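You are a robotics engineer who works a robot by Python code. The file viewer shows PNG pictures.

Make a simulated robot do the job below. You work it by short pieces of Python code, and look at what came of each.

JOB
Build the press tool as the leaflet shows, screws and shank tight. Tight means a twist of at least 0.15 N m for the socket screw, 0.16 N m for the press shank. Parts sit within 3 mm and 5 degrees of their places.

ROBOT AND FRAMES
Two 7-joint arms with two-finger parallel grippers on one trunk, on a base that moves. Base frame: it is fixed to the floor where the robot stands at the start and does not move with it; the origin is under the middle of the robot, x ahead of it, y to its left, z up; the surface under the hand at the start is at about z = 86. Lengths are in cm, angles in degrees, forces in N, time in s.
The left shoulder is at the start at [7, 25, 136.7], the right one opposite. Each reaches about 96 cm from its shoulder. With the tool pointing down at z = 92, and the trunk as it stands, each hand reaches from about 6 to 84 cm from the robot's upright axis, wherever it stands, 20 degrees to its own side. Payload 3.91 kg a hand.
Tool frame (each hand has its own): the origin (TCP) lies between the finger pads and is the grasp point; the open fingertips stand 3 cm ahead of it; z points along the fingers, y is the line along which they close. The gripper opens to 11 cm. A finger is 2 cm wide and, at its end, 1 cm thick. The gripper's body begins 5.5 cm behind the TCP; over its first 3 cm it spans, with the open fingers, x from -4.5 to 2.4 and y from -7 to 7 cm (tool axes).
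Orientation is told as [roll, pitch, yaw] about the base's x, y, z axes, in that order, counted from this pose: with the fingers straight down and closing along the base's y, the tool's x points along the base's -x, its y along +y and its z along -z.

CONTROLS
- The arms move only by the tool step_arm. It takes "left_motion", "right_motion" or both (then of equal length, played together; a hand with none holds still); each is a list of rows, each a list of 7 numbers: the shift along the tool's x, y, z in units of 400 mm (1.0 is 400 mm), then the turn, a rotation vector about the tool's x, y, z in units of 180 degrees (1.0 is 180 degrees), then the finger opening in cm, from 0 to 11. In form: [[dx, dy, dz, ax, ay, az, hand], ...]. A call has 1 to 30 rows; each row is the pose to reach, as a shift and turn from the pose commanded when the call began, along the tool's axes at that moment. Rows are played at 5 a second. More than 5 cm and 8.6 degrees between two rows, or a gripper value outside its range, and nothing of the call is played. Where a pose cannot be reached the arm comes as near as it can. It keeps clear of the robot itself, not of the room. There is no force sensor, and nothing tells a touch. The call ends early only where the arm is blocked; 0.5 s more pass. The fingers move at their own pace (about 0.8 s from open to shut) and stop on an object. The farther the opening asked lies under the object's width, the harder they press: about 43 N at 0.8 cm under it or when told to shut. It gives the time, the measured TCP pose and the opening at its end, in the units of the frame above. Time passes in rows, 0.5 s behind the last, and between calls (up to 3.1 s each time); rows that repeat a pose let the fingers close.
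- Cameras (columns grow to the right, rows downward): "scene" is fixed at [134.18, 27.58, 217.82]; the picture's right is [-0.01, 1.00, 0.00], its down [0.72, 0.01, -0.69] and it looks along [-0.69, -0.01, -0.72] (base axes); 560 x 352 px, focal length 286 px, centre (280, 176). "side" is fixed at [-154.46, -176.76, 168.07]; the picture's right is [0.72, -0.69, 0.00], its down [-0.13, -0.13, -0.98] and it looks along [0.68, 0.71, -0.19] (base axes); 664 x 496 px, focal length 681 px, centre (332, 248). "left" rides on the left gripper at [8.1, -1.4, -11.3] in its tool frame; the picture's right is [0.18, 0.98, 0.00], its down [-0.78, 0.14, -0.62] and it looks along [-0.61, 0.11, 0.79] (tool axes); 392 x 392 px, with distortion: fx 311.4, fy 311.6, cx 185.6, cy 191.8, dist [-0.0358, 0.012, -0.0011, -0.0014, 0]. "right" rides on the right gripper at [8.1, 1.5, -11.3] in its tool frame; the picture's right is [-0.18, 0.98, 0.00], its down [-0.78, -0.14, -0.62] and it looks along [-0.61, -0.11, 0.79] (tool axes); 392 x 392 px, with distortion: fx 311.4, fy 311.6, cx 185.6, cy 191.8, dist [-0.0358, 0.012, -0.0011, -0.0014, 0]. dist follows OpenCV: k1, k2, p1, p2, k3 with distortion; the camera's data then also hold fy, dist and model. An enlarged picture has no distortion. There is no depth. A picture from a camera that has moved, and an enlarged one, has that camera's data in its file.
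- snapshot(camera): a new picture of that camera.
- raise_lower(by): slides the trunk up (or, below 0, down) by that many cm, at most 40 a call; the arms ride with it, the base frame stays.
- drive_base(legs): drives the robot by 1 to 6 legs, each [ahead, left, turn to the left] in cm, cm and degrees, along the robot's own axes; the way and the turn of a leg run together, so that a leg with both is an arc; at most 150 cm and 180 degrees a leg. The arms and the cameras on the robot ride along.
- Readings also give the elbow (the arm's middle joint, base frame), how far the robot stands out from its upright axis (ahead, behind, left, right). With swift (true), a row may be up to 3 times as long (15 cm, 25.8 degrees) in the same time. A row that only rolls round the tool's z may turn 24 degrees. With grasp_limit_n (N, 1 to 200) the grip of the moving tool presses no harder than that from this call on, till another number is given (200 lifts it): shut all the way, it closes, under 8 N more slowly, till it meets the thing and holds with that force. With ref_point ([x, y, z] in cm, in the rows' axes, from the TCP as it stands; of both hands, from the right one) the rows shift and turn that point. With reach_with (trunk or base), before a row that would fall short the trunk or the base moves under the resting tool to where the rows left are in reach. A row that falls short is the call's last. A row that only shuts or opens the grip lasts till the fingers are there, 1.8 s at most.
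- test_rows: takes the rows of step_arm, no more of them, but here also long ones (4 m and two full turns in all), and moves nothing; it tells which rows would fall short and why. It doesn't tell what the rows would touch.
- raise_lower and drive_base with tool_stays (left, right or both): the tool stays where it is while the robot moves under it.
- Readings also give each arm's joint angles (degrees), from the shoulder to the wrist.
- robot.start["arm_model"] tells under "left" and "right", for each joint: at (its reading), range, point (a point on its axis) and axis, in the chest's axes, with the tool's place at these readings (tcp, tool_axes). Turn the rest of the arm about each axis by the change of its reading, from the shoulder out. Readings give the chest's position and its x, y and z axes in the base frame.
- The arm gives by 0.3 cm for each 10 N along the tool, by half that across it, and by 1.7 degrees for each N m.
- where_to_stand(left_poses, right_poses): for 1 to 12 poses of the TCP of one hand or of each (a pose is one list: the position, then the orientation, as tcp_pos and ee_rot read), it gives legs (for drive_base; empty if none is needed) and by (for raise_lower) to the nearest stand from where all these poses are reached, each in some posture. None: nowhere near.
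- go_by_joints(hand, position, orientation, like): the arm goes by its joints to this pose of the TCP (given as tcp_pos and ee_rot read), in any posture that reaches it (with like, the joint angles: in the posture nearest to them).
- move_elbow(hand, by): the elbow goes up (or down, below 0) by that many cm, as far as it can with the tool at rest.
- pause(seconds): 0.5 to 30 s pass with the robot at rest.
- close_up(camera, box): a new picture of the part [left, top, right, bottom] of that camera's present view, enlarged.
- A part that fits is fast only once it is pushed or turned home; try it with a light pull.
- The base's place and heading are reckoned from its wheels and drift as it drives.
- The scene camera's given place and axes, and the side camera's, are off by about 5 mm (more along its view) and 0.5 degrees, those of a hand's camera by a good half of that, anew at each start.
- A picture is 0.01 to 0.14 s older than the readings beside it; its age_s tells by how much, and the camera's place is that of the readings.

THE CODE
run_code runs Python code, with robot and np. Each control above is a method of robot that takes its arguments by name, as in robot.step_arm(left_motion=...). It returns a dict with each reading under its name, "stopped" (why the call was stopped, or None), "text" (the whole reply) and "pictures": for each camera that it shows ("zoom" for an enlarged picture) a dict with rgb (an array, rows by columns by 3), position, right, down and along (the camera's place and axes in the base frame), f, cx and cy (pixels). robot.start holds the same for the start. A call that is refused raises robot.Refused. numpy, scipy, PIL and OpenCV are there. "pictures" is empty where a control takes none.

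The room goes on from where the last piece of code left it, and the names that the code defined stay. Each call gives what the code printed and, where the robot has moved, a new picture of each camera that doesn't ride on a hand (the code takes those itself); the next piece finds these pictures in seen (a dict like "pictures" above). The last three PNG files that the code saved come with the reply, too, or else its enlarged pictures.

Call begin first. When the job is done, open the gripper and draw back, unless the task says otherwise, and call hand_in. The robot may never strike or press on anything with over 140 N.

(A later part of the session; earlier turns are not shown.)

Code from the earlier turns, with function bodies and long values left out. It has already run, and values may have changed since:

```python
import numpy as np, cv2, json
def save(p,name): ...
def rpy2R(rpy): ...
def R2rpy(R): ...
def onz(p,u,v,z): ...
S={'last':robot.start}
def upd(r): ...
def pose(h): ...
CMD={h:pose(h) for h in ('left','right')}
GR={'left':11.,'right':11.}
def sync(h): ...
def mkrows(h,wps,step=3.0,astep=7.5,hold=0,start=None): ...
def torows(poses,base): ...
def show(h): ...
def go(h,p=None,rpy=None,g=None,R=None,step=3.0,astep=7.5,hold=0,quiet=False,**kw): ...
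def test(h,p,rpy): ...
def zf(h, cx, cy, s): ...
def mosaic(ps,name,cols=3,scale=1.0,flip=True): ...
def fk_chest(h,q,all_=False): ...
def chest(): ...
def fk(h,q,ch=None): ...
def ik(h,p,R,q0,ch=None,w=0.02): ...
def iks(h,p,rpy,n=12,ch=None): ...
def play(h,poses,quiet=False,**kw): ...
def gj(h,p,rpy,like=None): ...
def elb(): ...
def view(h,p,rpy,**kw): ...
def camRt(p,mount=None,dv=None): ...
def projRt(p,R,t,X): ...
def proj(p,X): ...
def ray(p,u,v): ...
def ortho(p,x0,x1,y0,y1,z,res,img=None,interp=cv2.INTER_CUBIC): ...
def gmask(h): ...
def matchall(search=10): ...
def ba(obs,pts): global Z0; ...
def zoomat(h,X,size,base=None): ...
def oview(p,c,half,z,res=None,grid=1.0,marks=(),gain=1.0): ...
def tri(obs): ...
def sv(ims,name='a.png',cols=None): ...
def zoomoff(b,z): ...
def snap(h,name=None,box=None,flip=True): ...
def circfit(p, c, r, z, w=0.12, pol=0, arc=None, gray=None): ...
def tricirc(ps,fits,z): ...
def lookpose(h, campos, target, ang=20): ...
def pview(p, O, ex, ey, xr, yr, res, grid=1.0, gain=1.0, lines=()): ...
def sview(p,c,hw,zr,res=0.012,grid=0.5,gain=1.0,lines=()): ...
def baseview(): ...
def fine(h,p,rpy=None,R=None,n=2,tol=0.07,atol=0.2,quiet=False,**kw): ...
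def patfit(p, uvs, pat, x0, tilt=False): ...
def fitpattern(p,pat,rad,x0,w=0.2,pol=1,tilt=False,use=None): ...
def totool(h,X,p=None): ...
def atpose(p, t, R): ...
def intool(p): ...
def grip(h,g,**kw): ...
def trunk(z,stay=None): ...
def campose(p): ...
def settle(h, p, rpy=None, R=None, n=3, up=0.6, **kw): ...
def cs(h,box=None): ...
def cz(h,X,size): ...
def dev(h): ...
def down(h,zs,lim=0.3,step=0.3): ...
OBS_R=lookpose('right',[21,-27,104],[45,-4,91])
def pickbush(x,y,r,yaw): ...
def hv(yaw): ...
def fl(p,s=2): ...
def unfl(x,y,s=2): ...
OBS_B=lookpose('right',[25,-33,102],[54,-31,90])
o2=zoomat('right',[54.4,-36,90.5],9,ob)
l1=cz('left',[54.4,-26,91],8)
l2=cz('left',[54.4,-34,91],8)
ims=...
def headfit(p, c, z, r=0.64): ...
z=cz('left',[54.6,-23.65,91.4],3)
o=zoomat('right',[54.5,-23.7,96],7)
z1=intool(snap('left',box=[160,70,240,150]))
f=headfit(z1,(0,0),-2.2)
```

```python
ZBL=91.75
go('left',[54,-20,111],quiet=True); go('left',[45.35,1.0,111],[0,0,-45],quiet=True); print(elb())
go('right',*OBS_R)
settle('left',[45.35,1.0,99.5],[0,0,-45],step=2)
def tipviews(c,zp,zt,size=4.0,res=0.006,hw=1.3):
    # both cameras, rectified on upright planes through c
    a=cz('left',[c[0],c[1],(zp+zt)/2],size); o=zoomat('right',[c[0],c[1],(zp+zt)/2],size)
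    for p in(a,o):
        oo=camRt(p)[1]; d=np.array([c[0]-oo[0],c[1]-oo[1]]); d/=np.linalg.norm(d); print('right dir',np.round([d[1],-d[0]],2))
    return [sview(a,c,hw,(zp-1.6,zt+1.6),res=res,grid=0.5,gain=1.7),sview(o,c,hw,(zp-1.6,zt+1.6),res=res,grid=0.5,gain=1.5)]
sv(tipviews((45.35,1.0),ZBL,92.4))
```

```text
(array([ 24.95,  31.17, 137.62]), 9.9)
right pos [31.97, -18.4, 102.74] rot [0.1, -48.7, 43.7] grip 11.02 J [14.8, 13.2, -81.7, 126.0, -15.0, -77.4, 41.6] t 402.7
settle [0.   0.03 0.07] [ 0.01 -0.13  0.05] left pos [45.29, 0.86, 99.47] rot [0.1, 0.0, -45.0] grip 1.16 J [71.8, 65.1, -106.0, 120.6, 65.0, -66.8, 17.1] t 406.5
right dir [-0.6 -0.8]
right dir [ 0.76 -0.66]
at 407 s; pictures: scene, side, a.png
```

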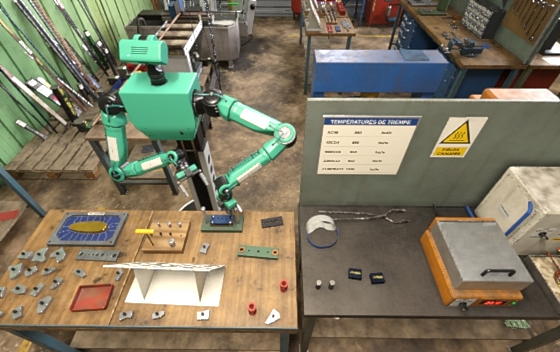

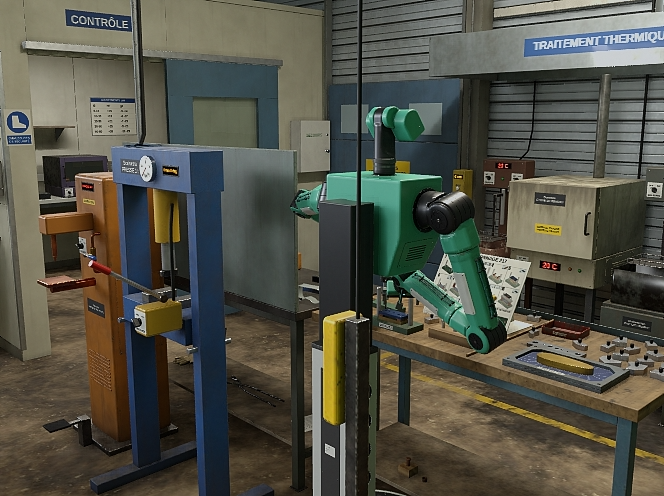

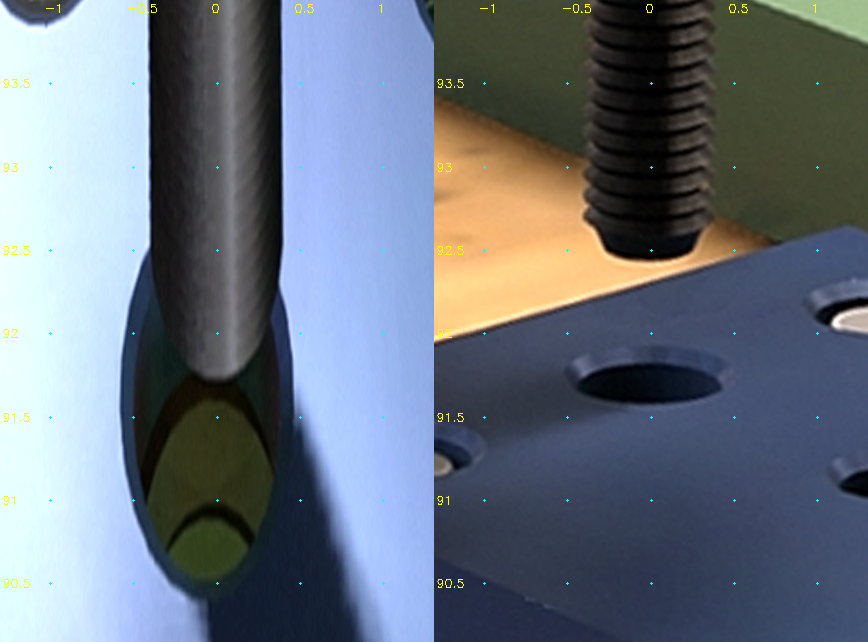

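```python
go('left',CMD['left'][0]+[0.036,0.048,0],quiet=True)
ok=down('left',[98.6,98.0,97.4,96.7,96.0],lim=0.25)
o=zoomat('right',[45.35,1.0,93],5); ims=[sview(o,(45.35,1.0),1.5,(91,95),res=0.008,gain=1.5)]
if ok:
    grip('left',2.0); go('left',CMD['left'][0]+[0,0,3],step=1.5,quiet=True)
o=zoomat('right',[45.35,1.0,93],5); ims+=[sview(o,(45.35,1.0),1.5,(91,95),res=0.008,gain=1.5)]
z=cz('left',[45.35,1.0,93],3); ims+=[oview(z,(45.35,1.0),1.2,93.2,res=0.006,grid=0.5,gain=1.6)]
sv(ims)
```

```text
98.6 [-0.01 -0.06 -0.01] [-0.1 -0.2  0. ]
98.0 [-0.07 -0.08 -0.08] [ 0.1  0.  -0. ]
97.4 [-0.03 -0.08  0.05] [ 0.1  0.  -0. ]
96.7 [-0.07 -0.12  0.06] [ 0.1 -0.2  0.1]
96.0 [-0.08  0.02 -0.01] [-0. -0.  0.]
grip left 1.92 [45.31, 1.06, 95.97] [-0.1, 0.0, -45.0]
at 413 s; pictures: scene, side, a.png
```

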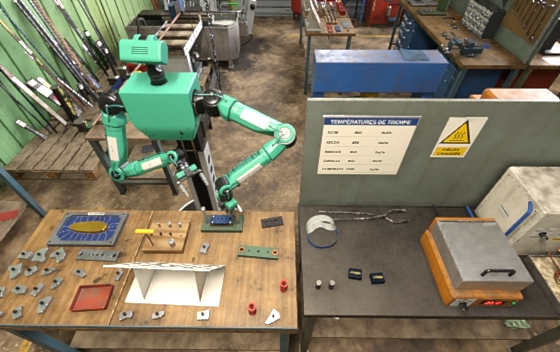

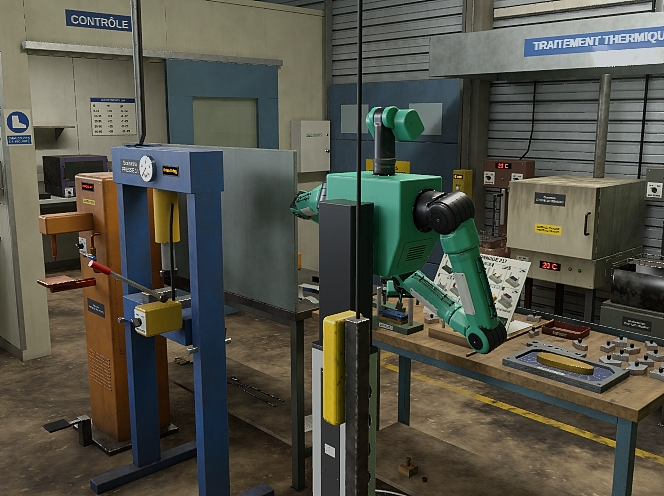

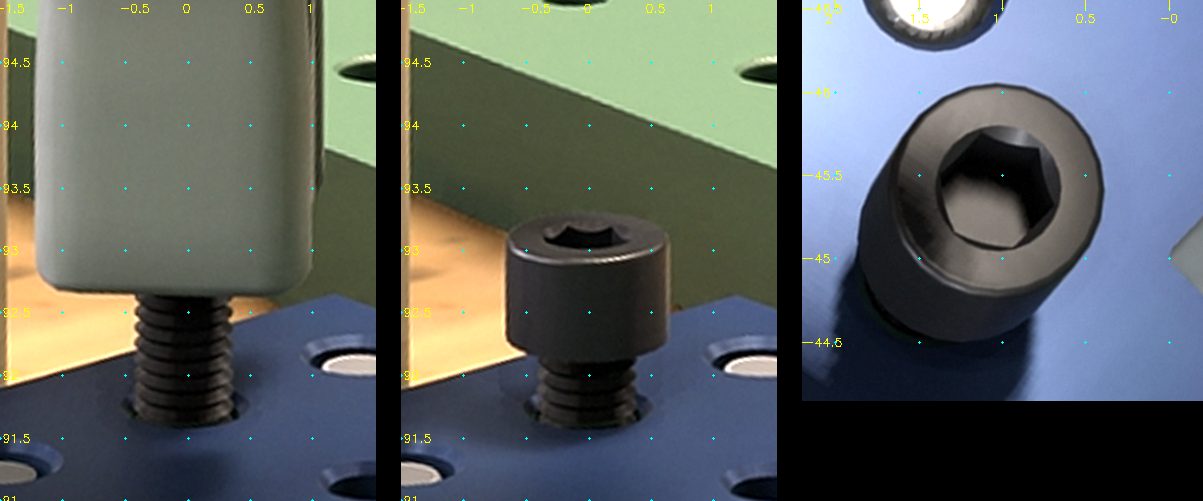

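```python
def pickscrew(x,y,yaw=0):
    go('left',[x,y,111],[0,0,yaw],g=2.6,quiet=True)
    settle('left',[x,y,96],[0,0,yaw])
    z=cz('left',[x,y,91.4],3); f=headfit(z,(x,y),91.45); print(f)
    im=oview(z,(x,y),1.2,91.45,res=0.008,grid=0.5,marks=[f[:3],(f[0],f[1],.65)],gain=1.6)
    sv([im],'b.png')
    assert np.hypot(f[0]-x,f[1]-y)<0.35 and abs(f[2]-0.378)<0.03
    go('left',[f[0],f[1],93.7],step=1)
    grip('left',0,grasp_limit_n=30)
    go('left',CMD['left'][0]+[0,0,4],step=0.7,quiet=True); go('left',[x,y,111]); return im
go('left',CMD['left'][0]*[1,1,0]+[0,0,111],quiet=True)
pickscrew(54.5,-28.71)
go('left',[45.35,-8.4,111],[0,0,-45],quiet=True); print(elb())
settle('left',[45.35,-8.38,99.5],[0,0,-45],step=2)
sv(tipviews((45.35,-8.4),ZBL,92.4))
```

```text
settle [-0.05 -0.15 -0.03] [-0.14 -0.05  0.1 ] left pos [54.49, -28.61, 96.05] rot [-0.1, -0.1, 0.1] grip 2.54 J [69.7, 19.7, -101.8, 93.8, 68.7, -73.4, 79.5] t 420.7
[ 5.45586604e+01 -2.87853001e+01  3.80057395e-01  1.63399255e-03]
left pos [54.46, -28.66, 93.76] rot [-0.1, 0.0, 0.0] grip 2.54 J [67.7, 18.9, -102.3, 91.3, 67.3, -71.9, 78.6] t 421.6
grip left 1.15 [54.46, -28.62, 93.8] [-0.2, 0.3, 0.0]
left pos [54.49, -28.65, 111.02] rot [0.3, 0.1, -0.1] grip 1.15 J [81.5, 22.3, -94.6, 103.7, 80.4, -84.6, 82.3] t 426.2
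(array([ 33.71,  26.28, 137.09]), 12.7)
settle [0.05 0.05 0.06] [ 0.21  0.06 -0.35] left pos [45.36, -8.2, 99.46] rot [-0.3, -0.2, -44.7] grip 1.15 J [71.6, 52.5, -105.8, 121.2, 63.5, -70.6, 30.2] t 432.1
right dir [-0.6 -0.8]
right dir [ 0.61 -0.79]
at 432 s; pictures: scene, side, b.png, a.png
```

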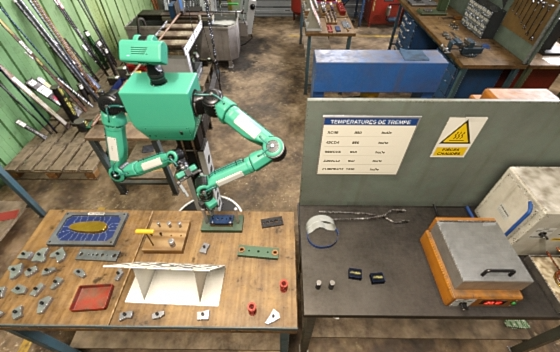

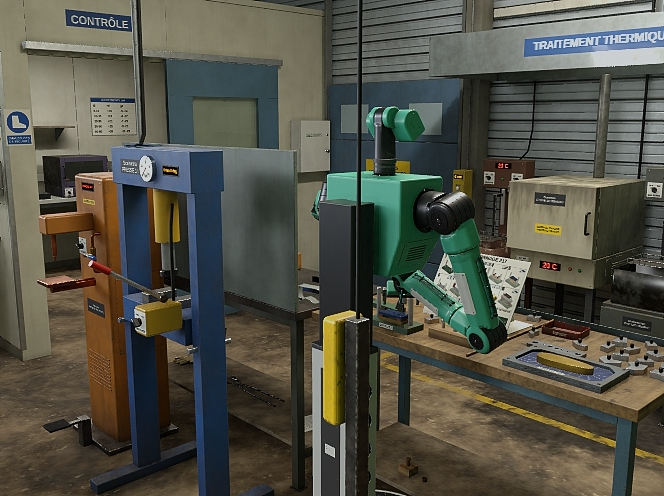

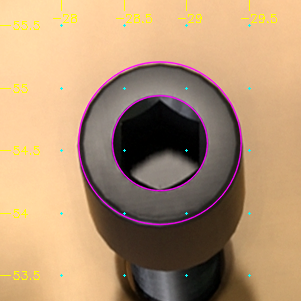

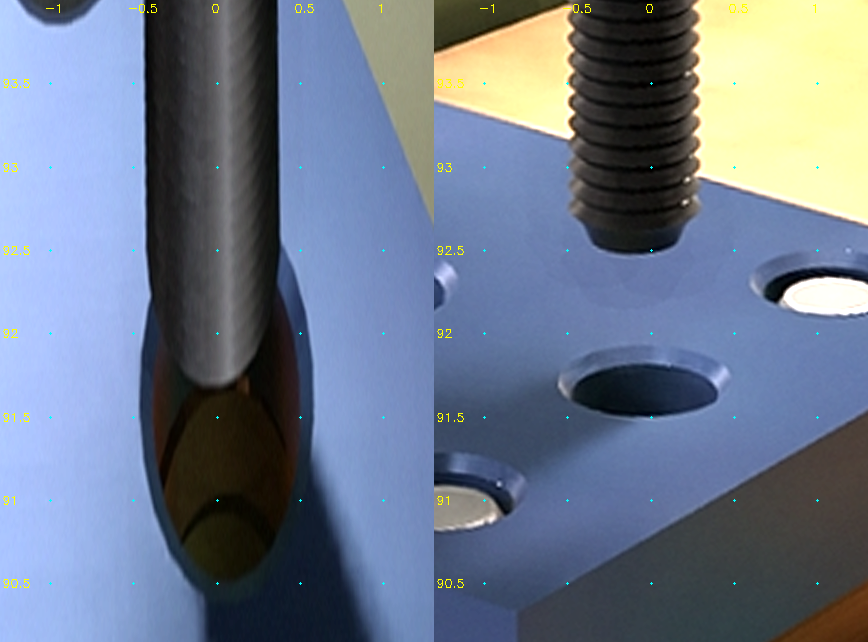

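```python
go('left',CMD['left'][0]+[-0.018,-0.087,0],quiet=True)
ok=down('left',[98.6,98.0,97.4,96.7,96.0],lim=0.25)
assert ok
grip('left',2.0); go('left',CMD['left'][0]+[0,0,3],step=1.5,quiet=True)
o=zoomat('right',[45.35,-8.4,93],5); ims=[sview(o,(45.35,-8.4),1.5,(91,95),res=0.008,gain=1.5)]
z=cz('left',[45.35,-8.4,93],3); ims+=[oview(z,(45.35,-8.4),1.2,93.1,res=0.006,grid=0.5,gain=1.6)]
go('left',CMD['left'][0]*[1,1,0]+[0,0,112],quiet=True)
go('left',[56,-30,114],[0,0,-90],g=5)
b=snap('left'); ims.append(b['rgb'][::-1,::-1])
sv(ims)
```

```text
98.6 [ 0.07  0.02 -0.08] [-0.4  0.1  0.2]
98.0 [-0.05  0.03 -0.15] [-0.4  0.1  0.2]
97.4 [-0.01  0.16 -0.08] [-0.4  0.1  0.2]
96.7 [ 0.05 -0.08  0.06] [-0.4  0.1  0.2]
96.0 [ 0.01  0.09 -0.03] [-0.4  0.1  0.2]
grip left 1.95 [45.35, -8.39, 95.96] [-0.4, -0.2, -44.8]
left pos [56.22, -29.78, 114.05] rot [0.0, 0.0, -90.0] grip 4.99 J [87.0, 20.2, -96.4, 100.8, 85.6, -83.2, -8.6] t 442.0
at 442 s; pictures: scene, side, a.png
```

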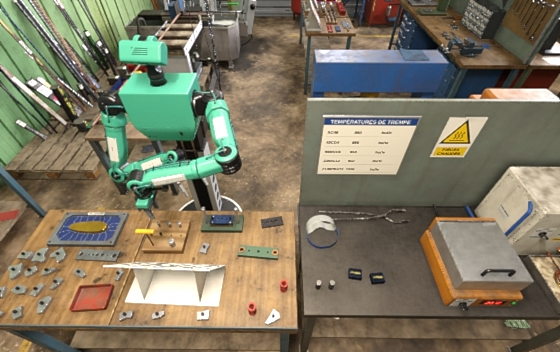

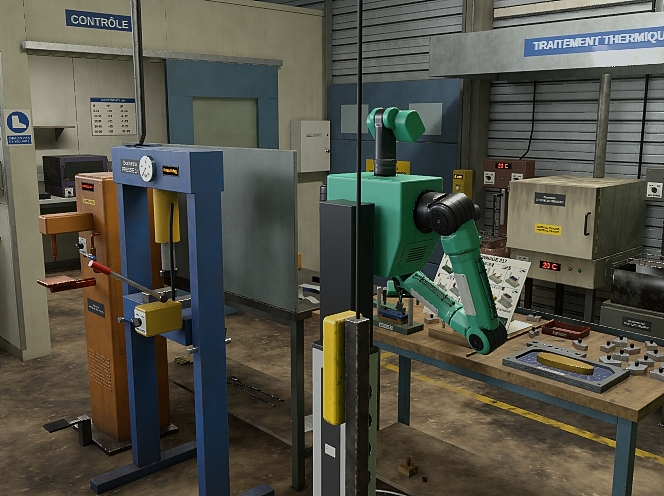

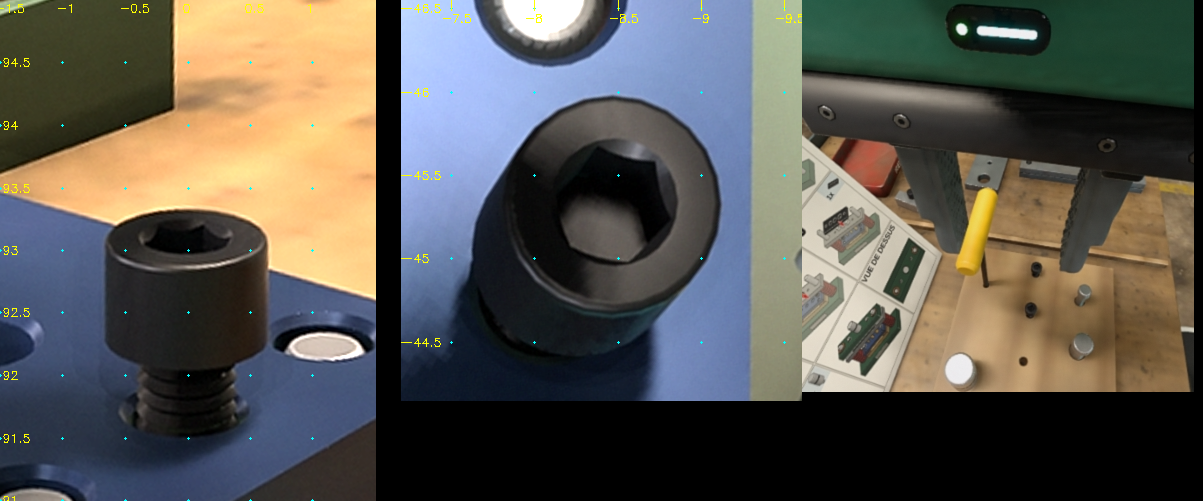

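```python
go('right',*OBS_B)
settle('left',[60.1,-34.5,110],[0,0,-90],g=4.5)
z=cz('left',[60.1,-36.2,101.8],11)
ob=snap('right'); o=zoomat('right',[60.1,-36.2,100],11,ob); o2=zoomat('right',[60.1,-36.2,92],8,ob)
sv([oview(z,(60.1,-36.2),(2,5.5),101.9,res=0.018,grid=1),sview(o,(60.1,-36.2),5.5,(97,105),res=0.018,grid=1)])
sv([sview(o2,(60.1,-36.2),1.5,(88.5,96),res=0.012,grid=0.5)],'b.png')
```

```text
right pos [38.91, -33.43, 100.41] rot [0.1, -47.4, 3.9] grip 11.02 J [4.9, 20.7, -67.5, 128.1, -30.5, -89.1, 61.3] t 444.4
settle [0.1  0.13 0.06] [ 0.03 -0.01  0.18] left pos [60.14, -34.5, 110.06] rot [0.0, 0.0, -89.8] grip 4.44 J [83.2, 12.0, -97.3, 87.3, 83.4, -81.0, -13.4] t 447.8
at 448 s; pictures: scene, side, a.png, b.png
```

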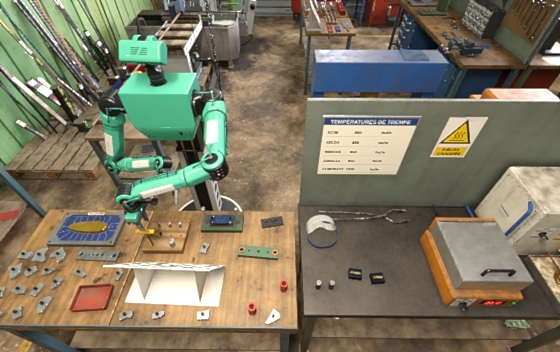

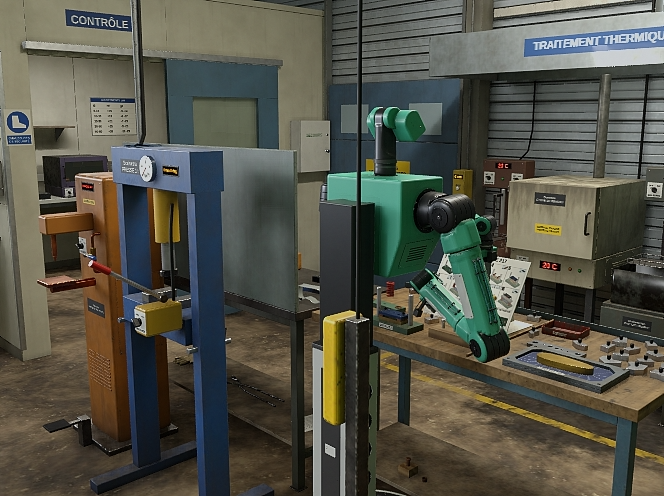

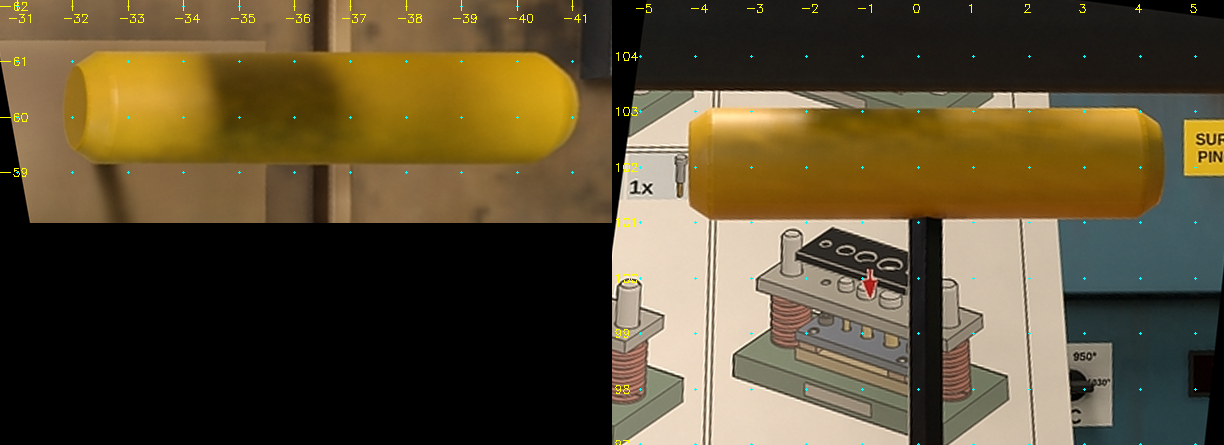

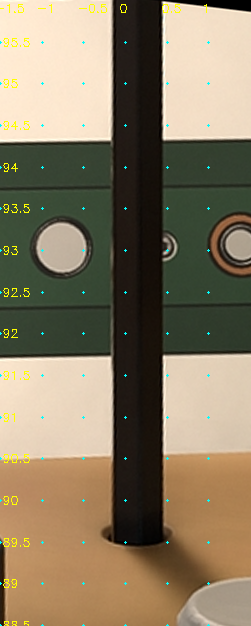

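```python
go('left',[60.18,-36.3,107],quiet=True); go('left',[60.18,-36.3,100.55],step=1.5)
o=zoomat('right',[60.1,-36.2,100],11); ims=[sview(o,(60.1,-36.2),5.5,(96,104),res=0.02,grid=1)]
z=cz('left',[60.1,-35,102],8); ims.append(oview(z,(60.1,-36.2),(3,5.5),102.05,res=0.02,grid=1))
sv(ims)
```

```text
left pos [60.19, -36.28, 100.47] rot [0.0, 0.0, -89.8] grip 4.44 J [76.1, 7.6, -101.7, 79.2, 78.3, -74.4, -15.0] t 450.1
at 450 s; pictures: scene, side, a.png
```

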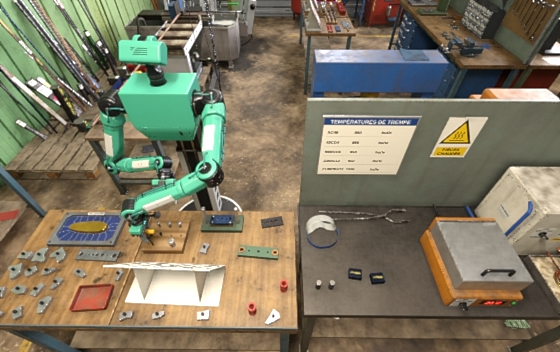

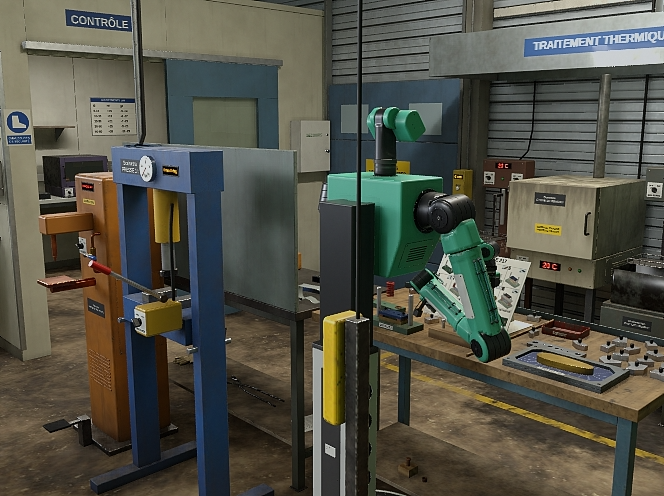

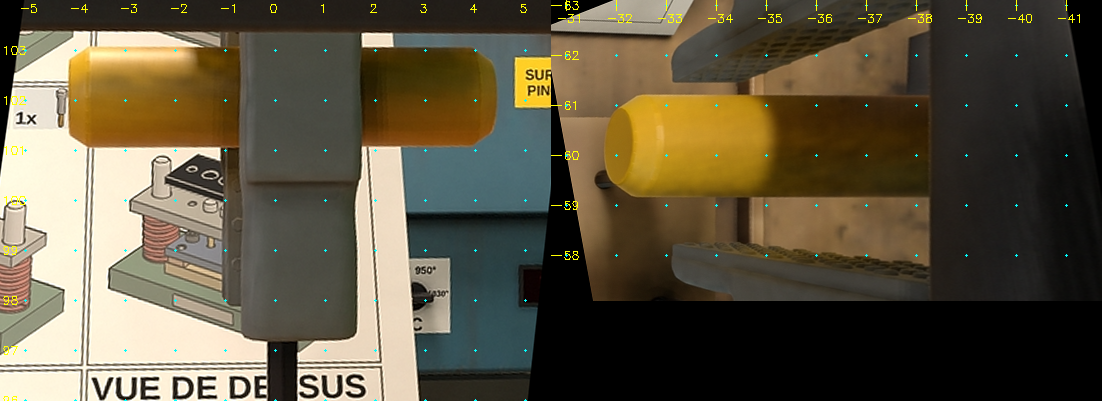

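```python
go('left',[60.2,-36.33,100.55],quiet=True)
grip('left',0,grasp_limit_n=60)
KEYHOME=CMD['left'][0].copy()
go('left',KEYHOME+[0,0,4],step=0.7,quiet=True); go('left',KEYHOME+[0,0,7])
o=zoomat('right',[60.1,-36.2,95],7); z=cz('left',[60.2,-36.3,94],4)
sv([sview(o,(60.1,-36.2),1.5,(92,98.5),res=0.012,grid=0.5),z['rgb'][::-1,::-1]])
```

```text
grip left 1.86 [60.22, -36.32, 100.47] [0.0, -0.1, -89.8]
left pos [60.18, -36.3, 107.6] rot [0.0, 0.0, -89.8] grip 1.86 J [81.8, 9.2, -98.6, 84.1, 82.7, -79.5, -13.4] t 453.6
at 454 s; pictures: scene, side, a.png
```

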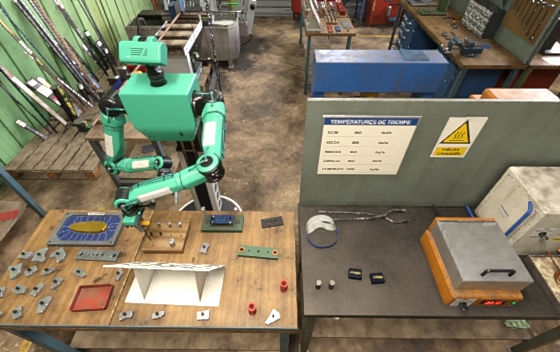

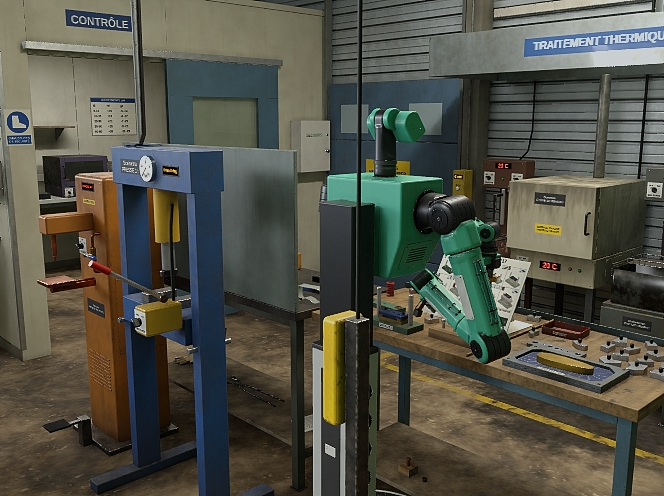

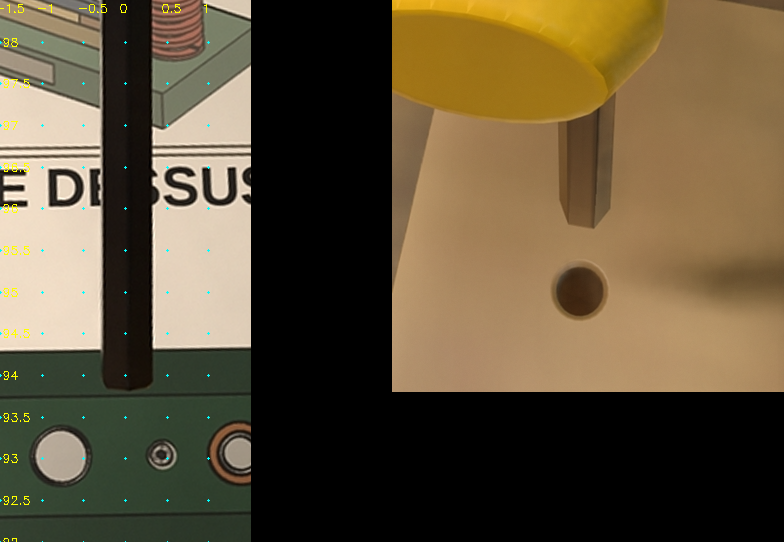

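```python
KL=13.65
zt=intool(z); i0=oview(zt,(0,0),1.0,-KL+0.04,res=0.005,grid=0.2,gain=1.5)
go('left',[58,-30,118],quiet=True); go('left',[45.35,1.0,118],[0,0,-15],quiet=True); print(elb())
go('right',*OBS_R)
trunk(146,'both'); go('right',*OBS_R)
settle('left',[45.35,1.0,93.1+KL+2.6],[0,0,105],step=2); print(elb())
z=cz('left',[45.35,1.0,93.4],3.5); f=headfit(z,(45.35,1.0),93.1); print(f)
o=zoomat('right',[45.35,1.0,94.5],5)
sv([i0,oview(z,(45.35,1.0),1.3,93.1,res=0.006,grid=0.5,marks=[f[:3]],gain=1.6),sview(o,(45.35,1.0),1.3,(92,97),res=0.009,gain=1.5)])
```

```text
(array([ 24.38,  31.31, 139.75]), 10.1)
right pos [32.09, -18.37, 102.59] rot [0.1, -48.5, 43.5] grip 11.02 J [14.9, 13.2, -81.6, 125.7, -14.9, -77.3, 41.8] t 460.9
trunk None [3.19, -30.55, 145.91] [45.36, 1.32, 117.84] [32.07, -18.4, 102.44]
right pos [31.99, -18.41, 102.68] rot [-0.5, -48.8, 44.4] grip 11.02 J [13.4, 15.8, -83.2, 119.1, -18.2, -68.4, 45.2] t 462.9
settle [-0.05 -0.22  0.07] [ 0.02 -0.05 -0.04] left pos [45.37, 1.01, 109.36] rot [-0.1, 0.1, 105.0] grip 1.86 J [69.0, 67.6, -97.1, 123.6, 67.7, -72.8, 165.0] t 469.0
(array([ 26.  ,  30.41, 139.75]), 9.9)
[4.52114124e+01 9.58831604e-01 3.73738721e-01 4.14643029e-03]
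at 469 s; pictures: scene, side, a.png
```

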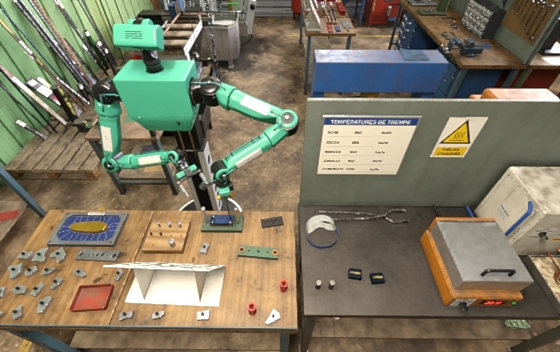

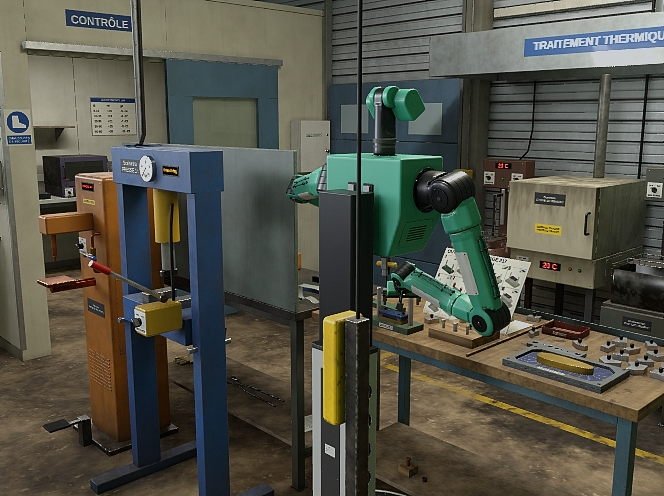

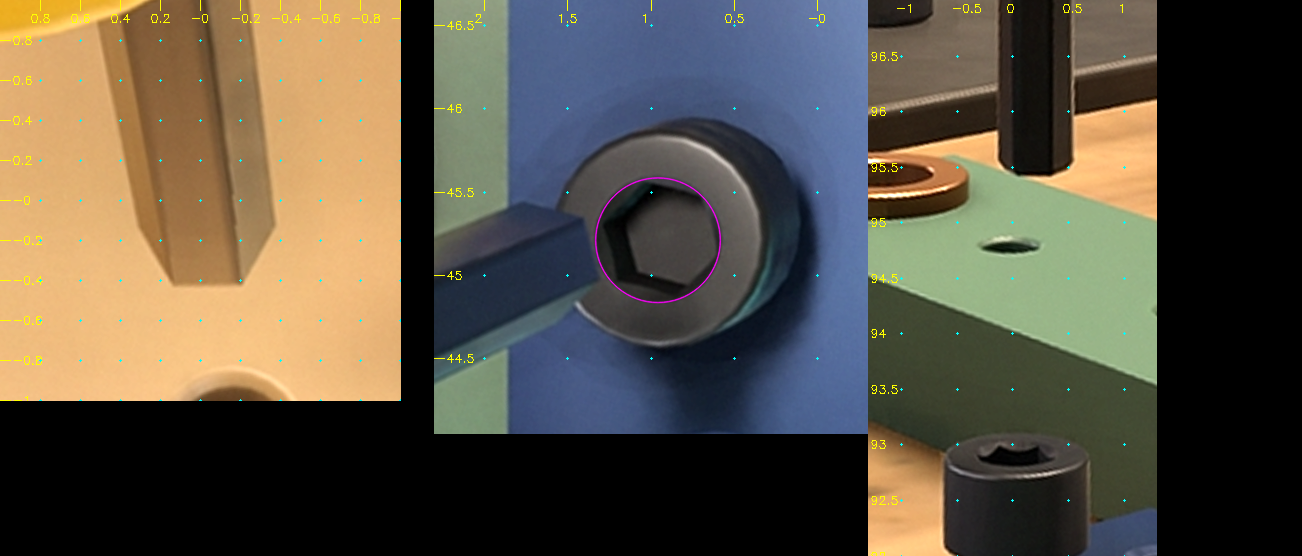

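```python
TIP=np.array([-0.125,-0.03])
def tipxy():
    p,R=CMD['left']; return (p+R@np.array([-TIP[0],TIP[1],KL]))[:2]
go('left',CMD['left'][0]+[-0.19,0.065,-2.15],step=1)
def keyviews(c,zh,res=0.007):
    z=cz('left',[c[0],c[1],zh],3.5); o=zoomat('right',[c[0],c[1],zh],4)
    return [oview(z,c,1.2,zh,res=res,grid=0.5,gain=1.6),sview(o,c,1.2,(zh-1.7,zh+1.2),res=res,gain=1.6)]
sv(keyviews((45.3,1.0),93.1))
```

```text
left pos [45.32, 1.12, 107.31] rot [0.0, 0.1, 105.0] grip 1.86 J [70.3, 67.0, -101.0, 122.7, 66.5, -70.2, 165.7] t 470.0
at 470 s; pictures: scene, side, a.png
```

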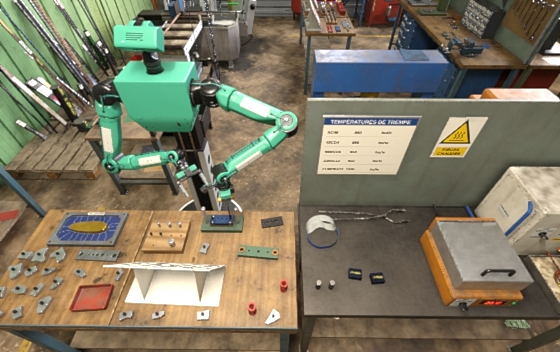

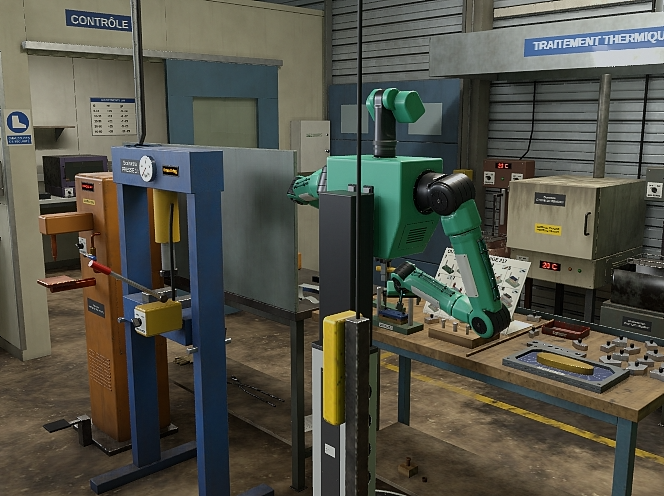

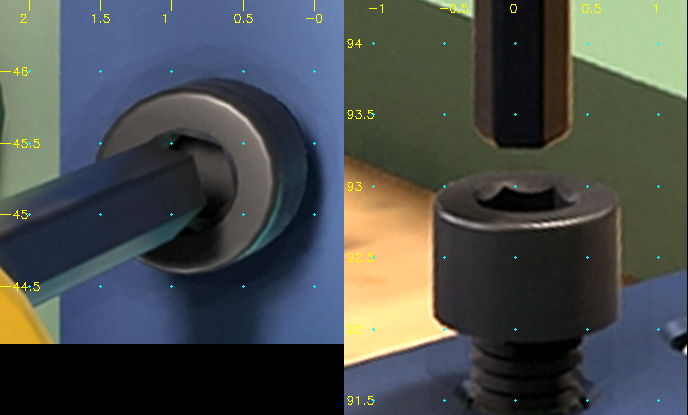

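```python
go('left',CMD['left'][0]+[0.01,-0.035,0],quiet=True)
z0=CMD['left'][0][2]
down('left',[z0-0.45,z0-0.75])
ims=keyviews((45.3,1.0),93.1)
down('left',[z0-1.0,z0-1.15])
ims+=keyviews((45.3,1.0),93.1)
sv(ims)
```

```text
106.75 [-0.06 -0.1   0.05] [-0.1 -0.1  0. ]
106.45 [0.1  0.09 0.21] [ 0.1 -0.1 -0.2]
106.2 [0.11 0.07 0.46] [ 0.1 -0.1 -0.2]
resists
at 472 s; pictures: scene, side, a.png
```

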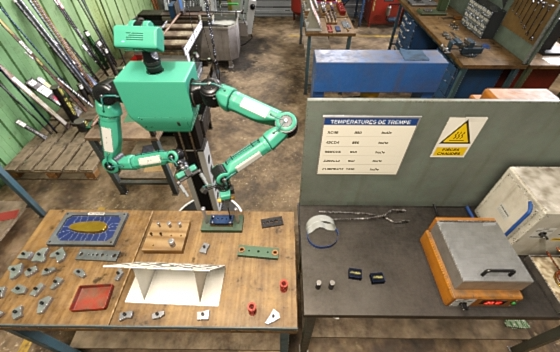

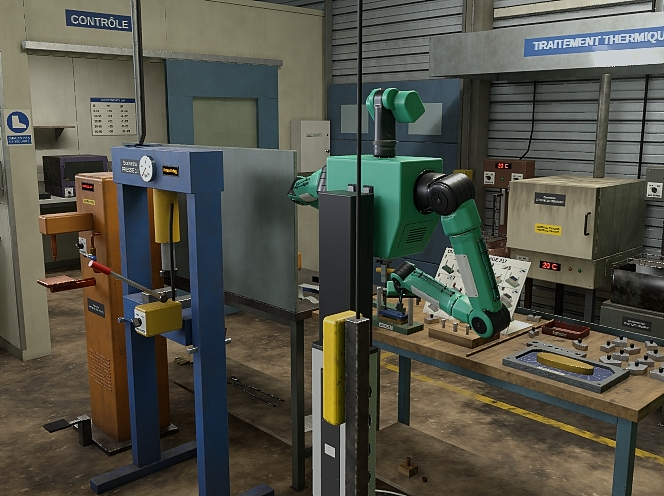

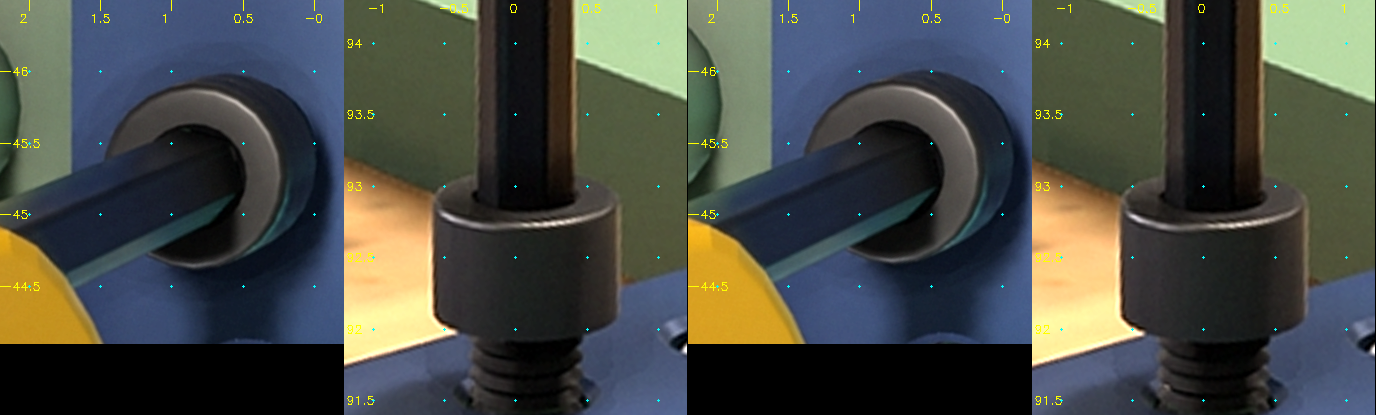

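```python
P_IN=CMD['left'][0].copy()
go('left',P_IN*[1,1,0]+[0,0,110.5],step=1)
z=cz('left',[45.3,1.0,93.1],2); f=headfit(z,(45.25,0.95),93.05); print(f)
o=zoomat('right',[45.3,1.0,93],2)
def hexmark(im,f,c,half,res,ang,r=0.36):
    pts=[((c[1]+half-(f[1]+r*np.sin(np.radians(a))))/res,(c[0]+half-(f[0]+r*np.cos(np.radians(a))))/res) for a in ang+60*np.arange(6)]
    for q in pts: cv2.circle(im,(int(round(q[0])),int(round(q[1]))),2,(255,0,0),-1)
    return im
sv([hexmark(oview(z,f,0.8,93.05,res=0.003,grid=0,gain=2.5),f,f,0.8,0.003,15),sview(o,(45.3,1.0),0.8,(92.3,93.6),res=0.003,grid=0.1,gain=3)])
```

```text
left pos [45.16, 0.99, 110.54] rot [0.0, 0.1, 104.8] grip 1.86 J [72.4, 68.6, -98.3, 125.3, 69.7, -73.9, 165.2] t 473.6
[4.52377564e+01 8.63771913e-01 3.38569795e-01 9.98557410e-03]
at 474 s; pictures: scene, side, a.png
```

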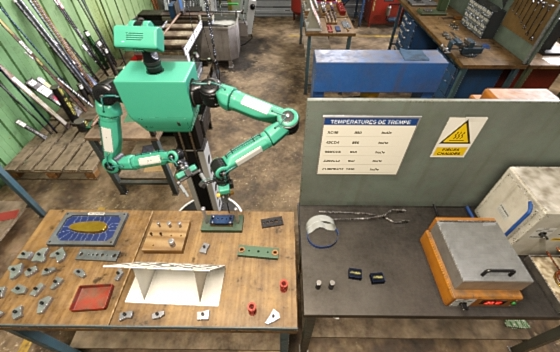

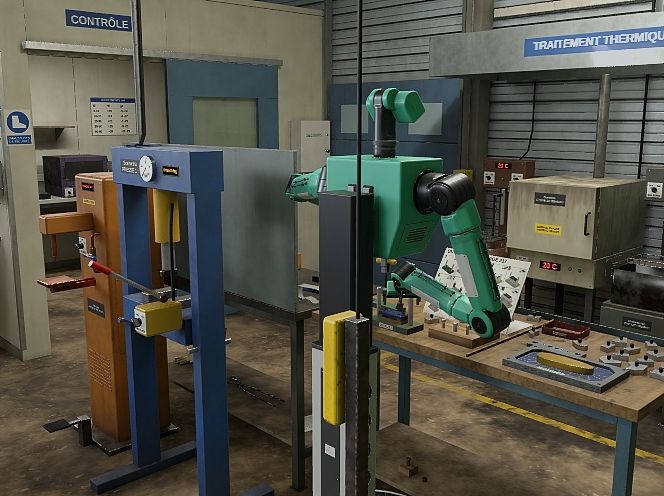

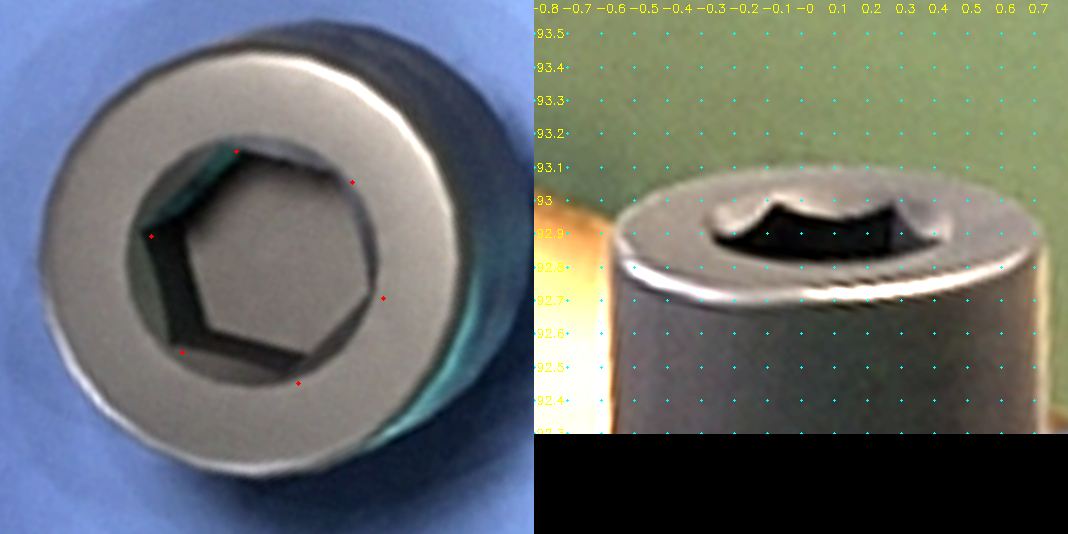

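```python
def zmeas(h='left'):
    return round((pose(h)[0][2]+campose(snap(h))[0][2])/2,2)
go('left',P_IN*[1,1,0]+[0,0,107.1],step=1)
ims=keyviews((45.3,1.0),93.1)
go('left',P_IN*[1,1,0]+[0,0,106.45],step=0.3,quiet=True); print(zmeas())
for yw in (102,99,102,105,108,110,105):
    go('left',rpy=[0,0,yw],quiet=True); print(yw,zmeas(),*dev('left'))
ims+=keyviews((45.3,1.0),93.1)
sv(ims)
```

```text
left pos [45.24, 0.99, 107.14] rot [0.0, 0.1, 104.8] grip 1.86 J [68.8, 66.9, -99.4, 122.6, 66.2, -70.7, 165.6] t 474.7
106.66
102 106.69 [0.   0.   0.25] [0.3 0.2 0. ]
99 106.69 [-0.04  0.    0.25] [0.1 0.  0. ]
102 106.74 [-0.01  0.04  0.25] [ 0.1  0.2 -0.2]
105 106.68 [0.01 0.02 0.25] [ 0.1  0.  -0.1]
108 106.72 [0.02 0.01 0.25] [ 0.1  0.3 -0.1]
110 106.76 [-0.11 -0.07  0.35] [ 0.2 -0.2 -0.3]
105 106.76 [-0.08 -0.08  0.35] [ 0.2 -0.1  0.2]
at 479 s; pictures: scene, side, a.png
```

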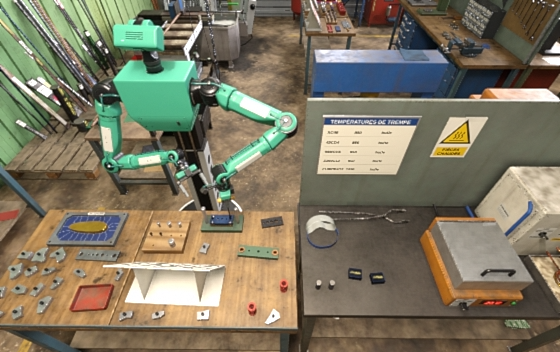

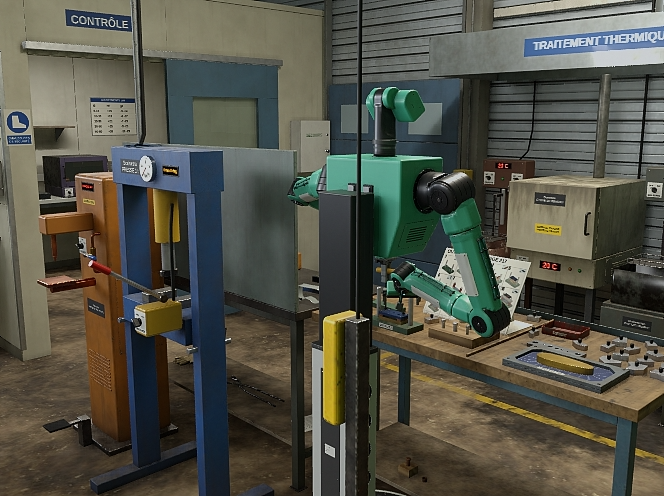

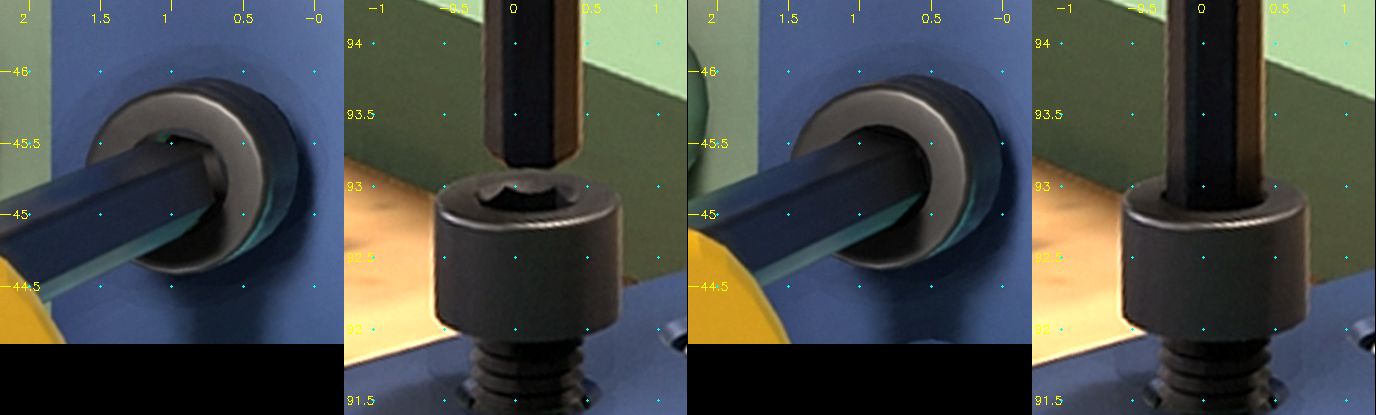

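```python
for yw in (97,90,83,75):
    go('left',rpy=[0,0,yw],quiet=True); print(yw,zmeas(),*dev('left'))
ims=keyviews((45.3,1.0),93.1)
go('left',P_IN*[1,1,0]+[0,0,110.5],step=0.5)
z=cz('left',[45.3,1.0,93.1],2); f=headfit(z,(45.25,0.95),93.05); print(f)
ims.append(hexmark(oview(z,f,0.8,93.05,res=0.004,grid=0,gain=2.5),f,f,0.8,0.004,15))
sv(ims)
```

```text
97 106.74 [ 0.19 -0.04  0.31] [ 0.2 -0.1  0.1]
90 106.71 [ 0.2  -0.07  0.3 ] [ 0.3 -0.   0. ]
83 106.54 [0.12 0.02 0.11] [ 0.1 -0.  -0.1]
75 106.37 [ 0.13  0.01 -0.08] [ 0.1  0.1 -0.1]
left pos [45.17, 0.98, 110.51] rot [0.2, 0.0, 75.0] grip 1.86 J [72.8, 68.2, -99.4, 124.9, 69.5, -73.4, 135.5] t 483.8
[4.52265453e+01 9.16692170e-01 3.39181528e-01 1.26814979e-02]
at 484 s; pictures: scene, side, a.png
```

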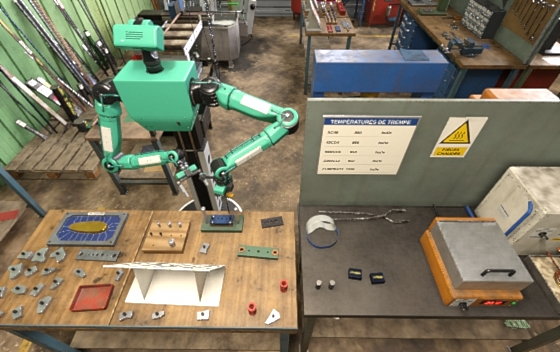

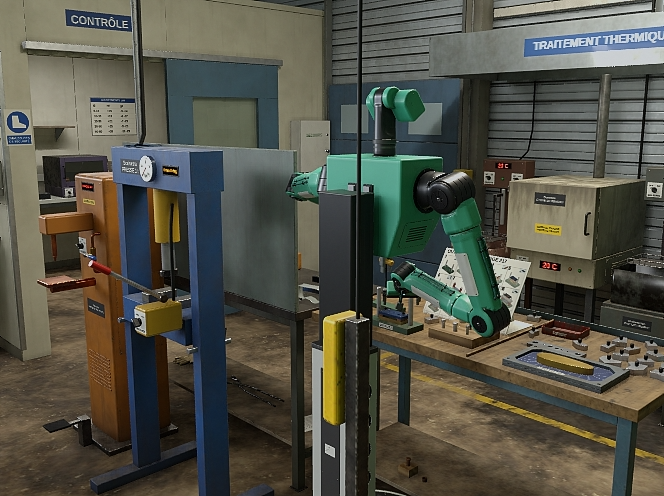

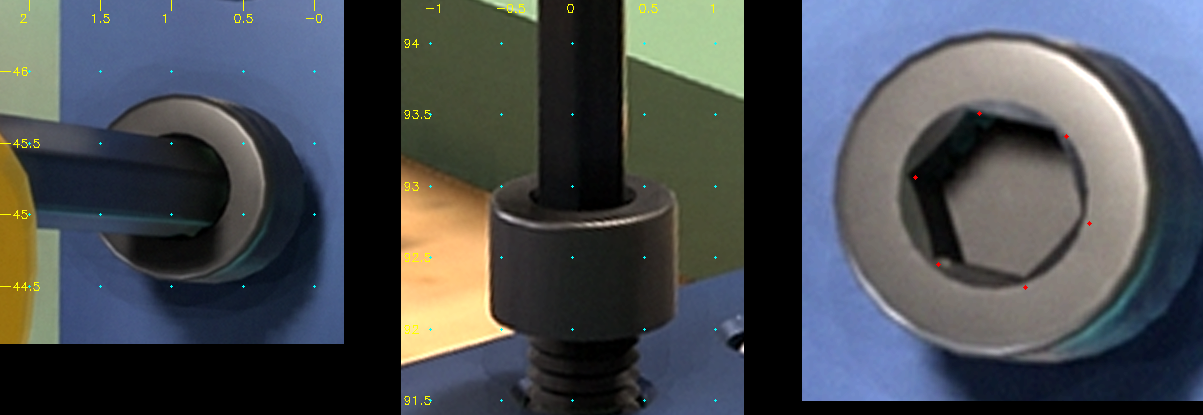

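```python
def keypose(c,zt,yaw):
    R=rpy2R([0,0,yaw]); return np.array([c[0],c[1],zt])-R@np.array([-TIP[0],TIP[1],KL]),R
def keygo(c,zt,yaw,**kw):
    p,R=keypose(c,zt,yaw); return go('left',p,R=R,quiet=True,**kw)
def keyturn(c,z0,z1,y0,y1,dstep=8.0):
    n=max(1,int(np.ceil(abs(y1-y0)/dstep)))
    return play('left',[(*keypose(c,z0+(z1-z0)*i/n,y0+(y1-y0)*i/n),GR['left']) for i in range(1,n+1)],quiet=True)
def headgap(c,zh,res=0.006):
    o=zoomat('right',[c[0],c[1],zh-0.7],3.5); return sview(o,c,1.0,(zh-2.0,zh+0.6),res=res,grid=0.5,gain=1.8)
C1=np.array([45.23,0.92])
keygo(C1,93.5,75,step=1); keygo(C1,92.62,75,step=0.3); print(zmeas(),CMD['left'][0],*dev('left'))
ims=[headgap((45.3,1.0),93.1)]
y=75; zt_=92.62
for y1 in (25,-35,-95):
    z1=zt_-0.125*(y-y1)/360; keyturn(C1,zt_,z1,y,y1); y,zt_=y1,z1
    print(y,zmeas(),*dev('left'),S['last']['left_grip_width'],elb()[1]); ims.append(headgap((45.3,1.0),93.1))
sv(ims)
```

```text
106.32 [ 45.23337461   1.0485053  106.27      ] [ 0.1   0.1  -0.01] [0. 0. 0.]
25 106.29 [-0.04 -0.12 -0.04] [0.4 0.2 0. ] 1.86 10.1
-35 106.26 [ 0.03 -0.08 -0.02] [ 0.1  0.  -0.1] 1.86 9.6
-95 106.34 [0.1  0.01 0.12] [0.2 0.4 0. ] 1.86 10.2
at 492 s; pictures: scene, side, a.png
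```

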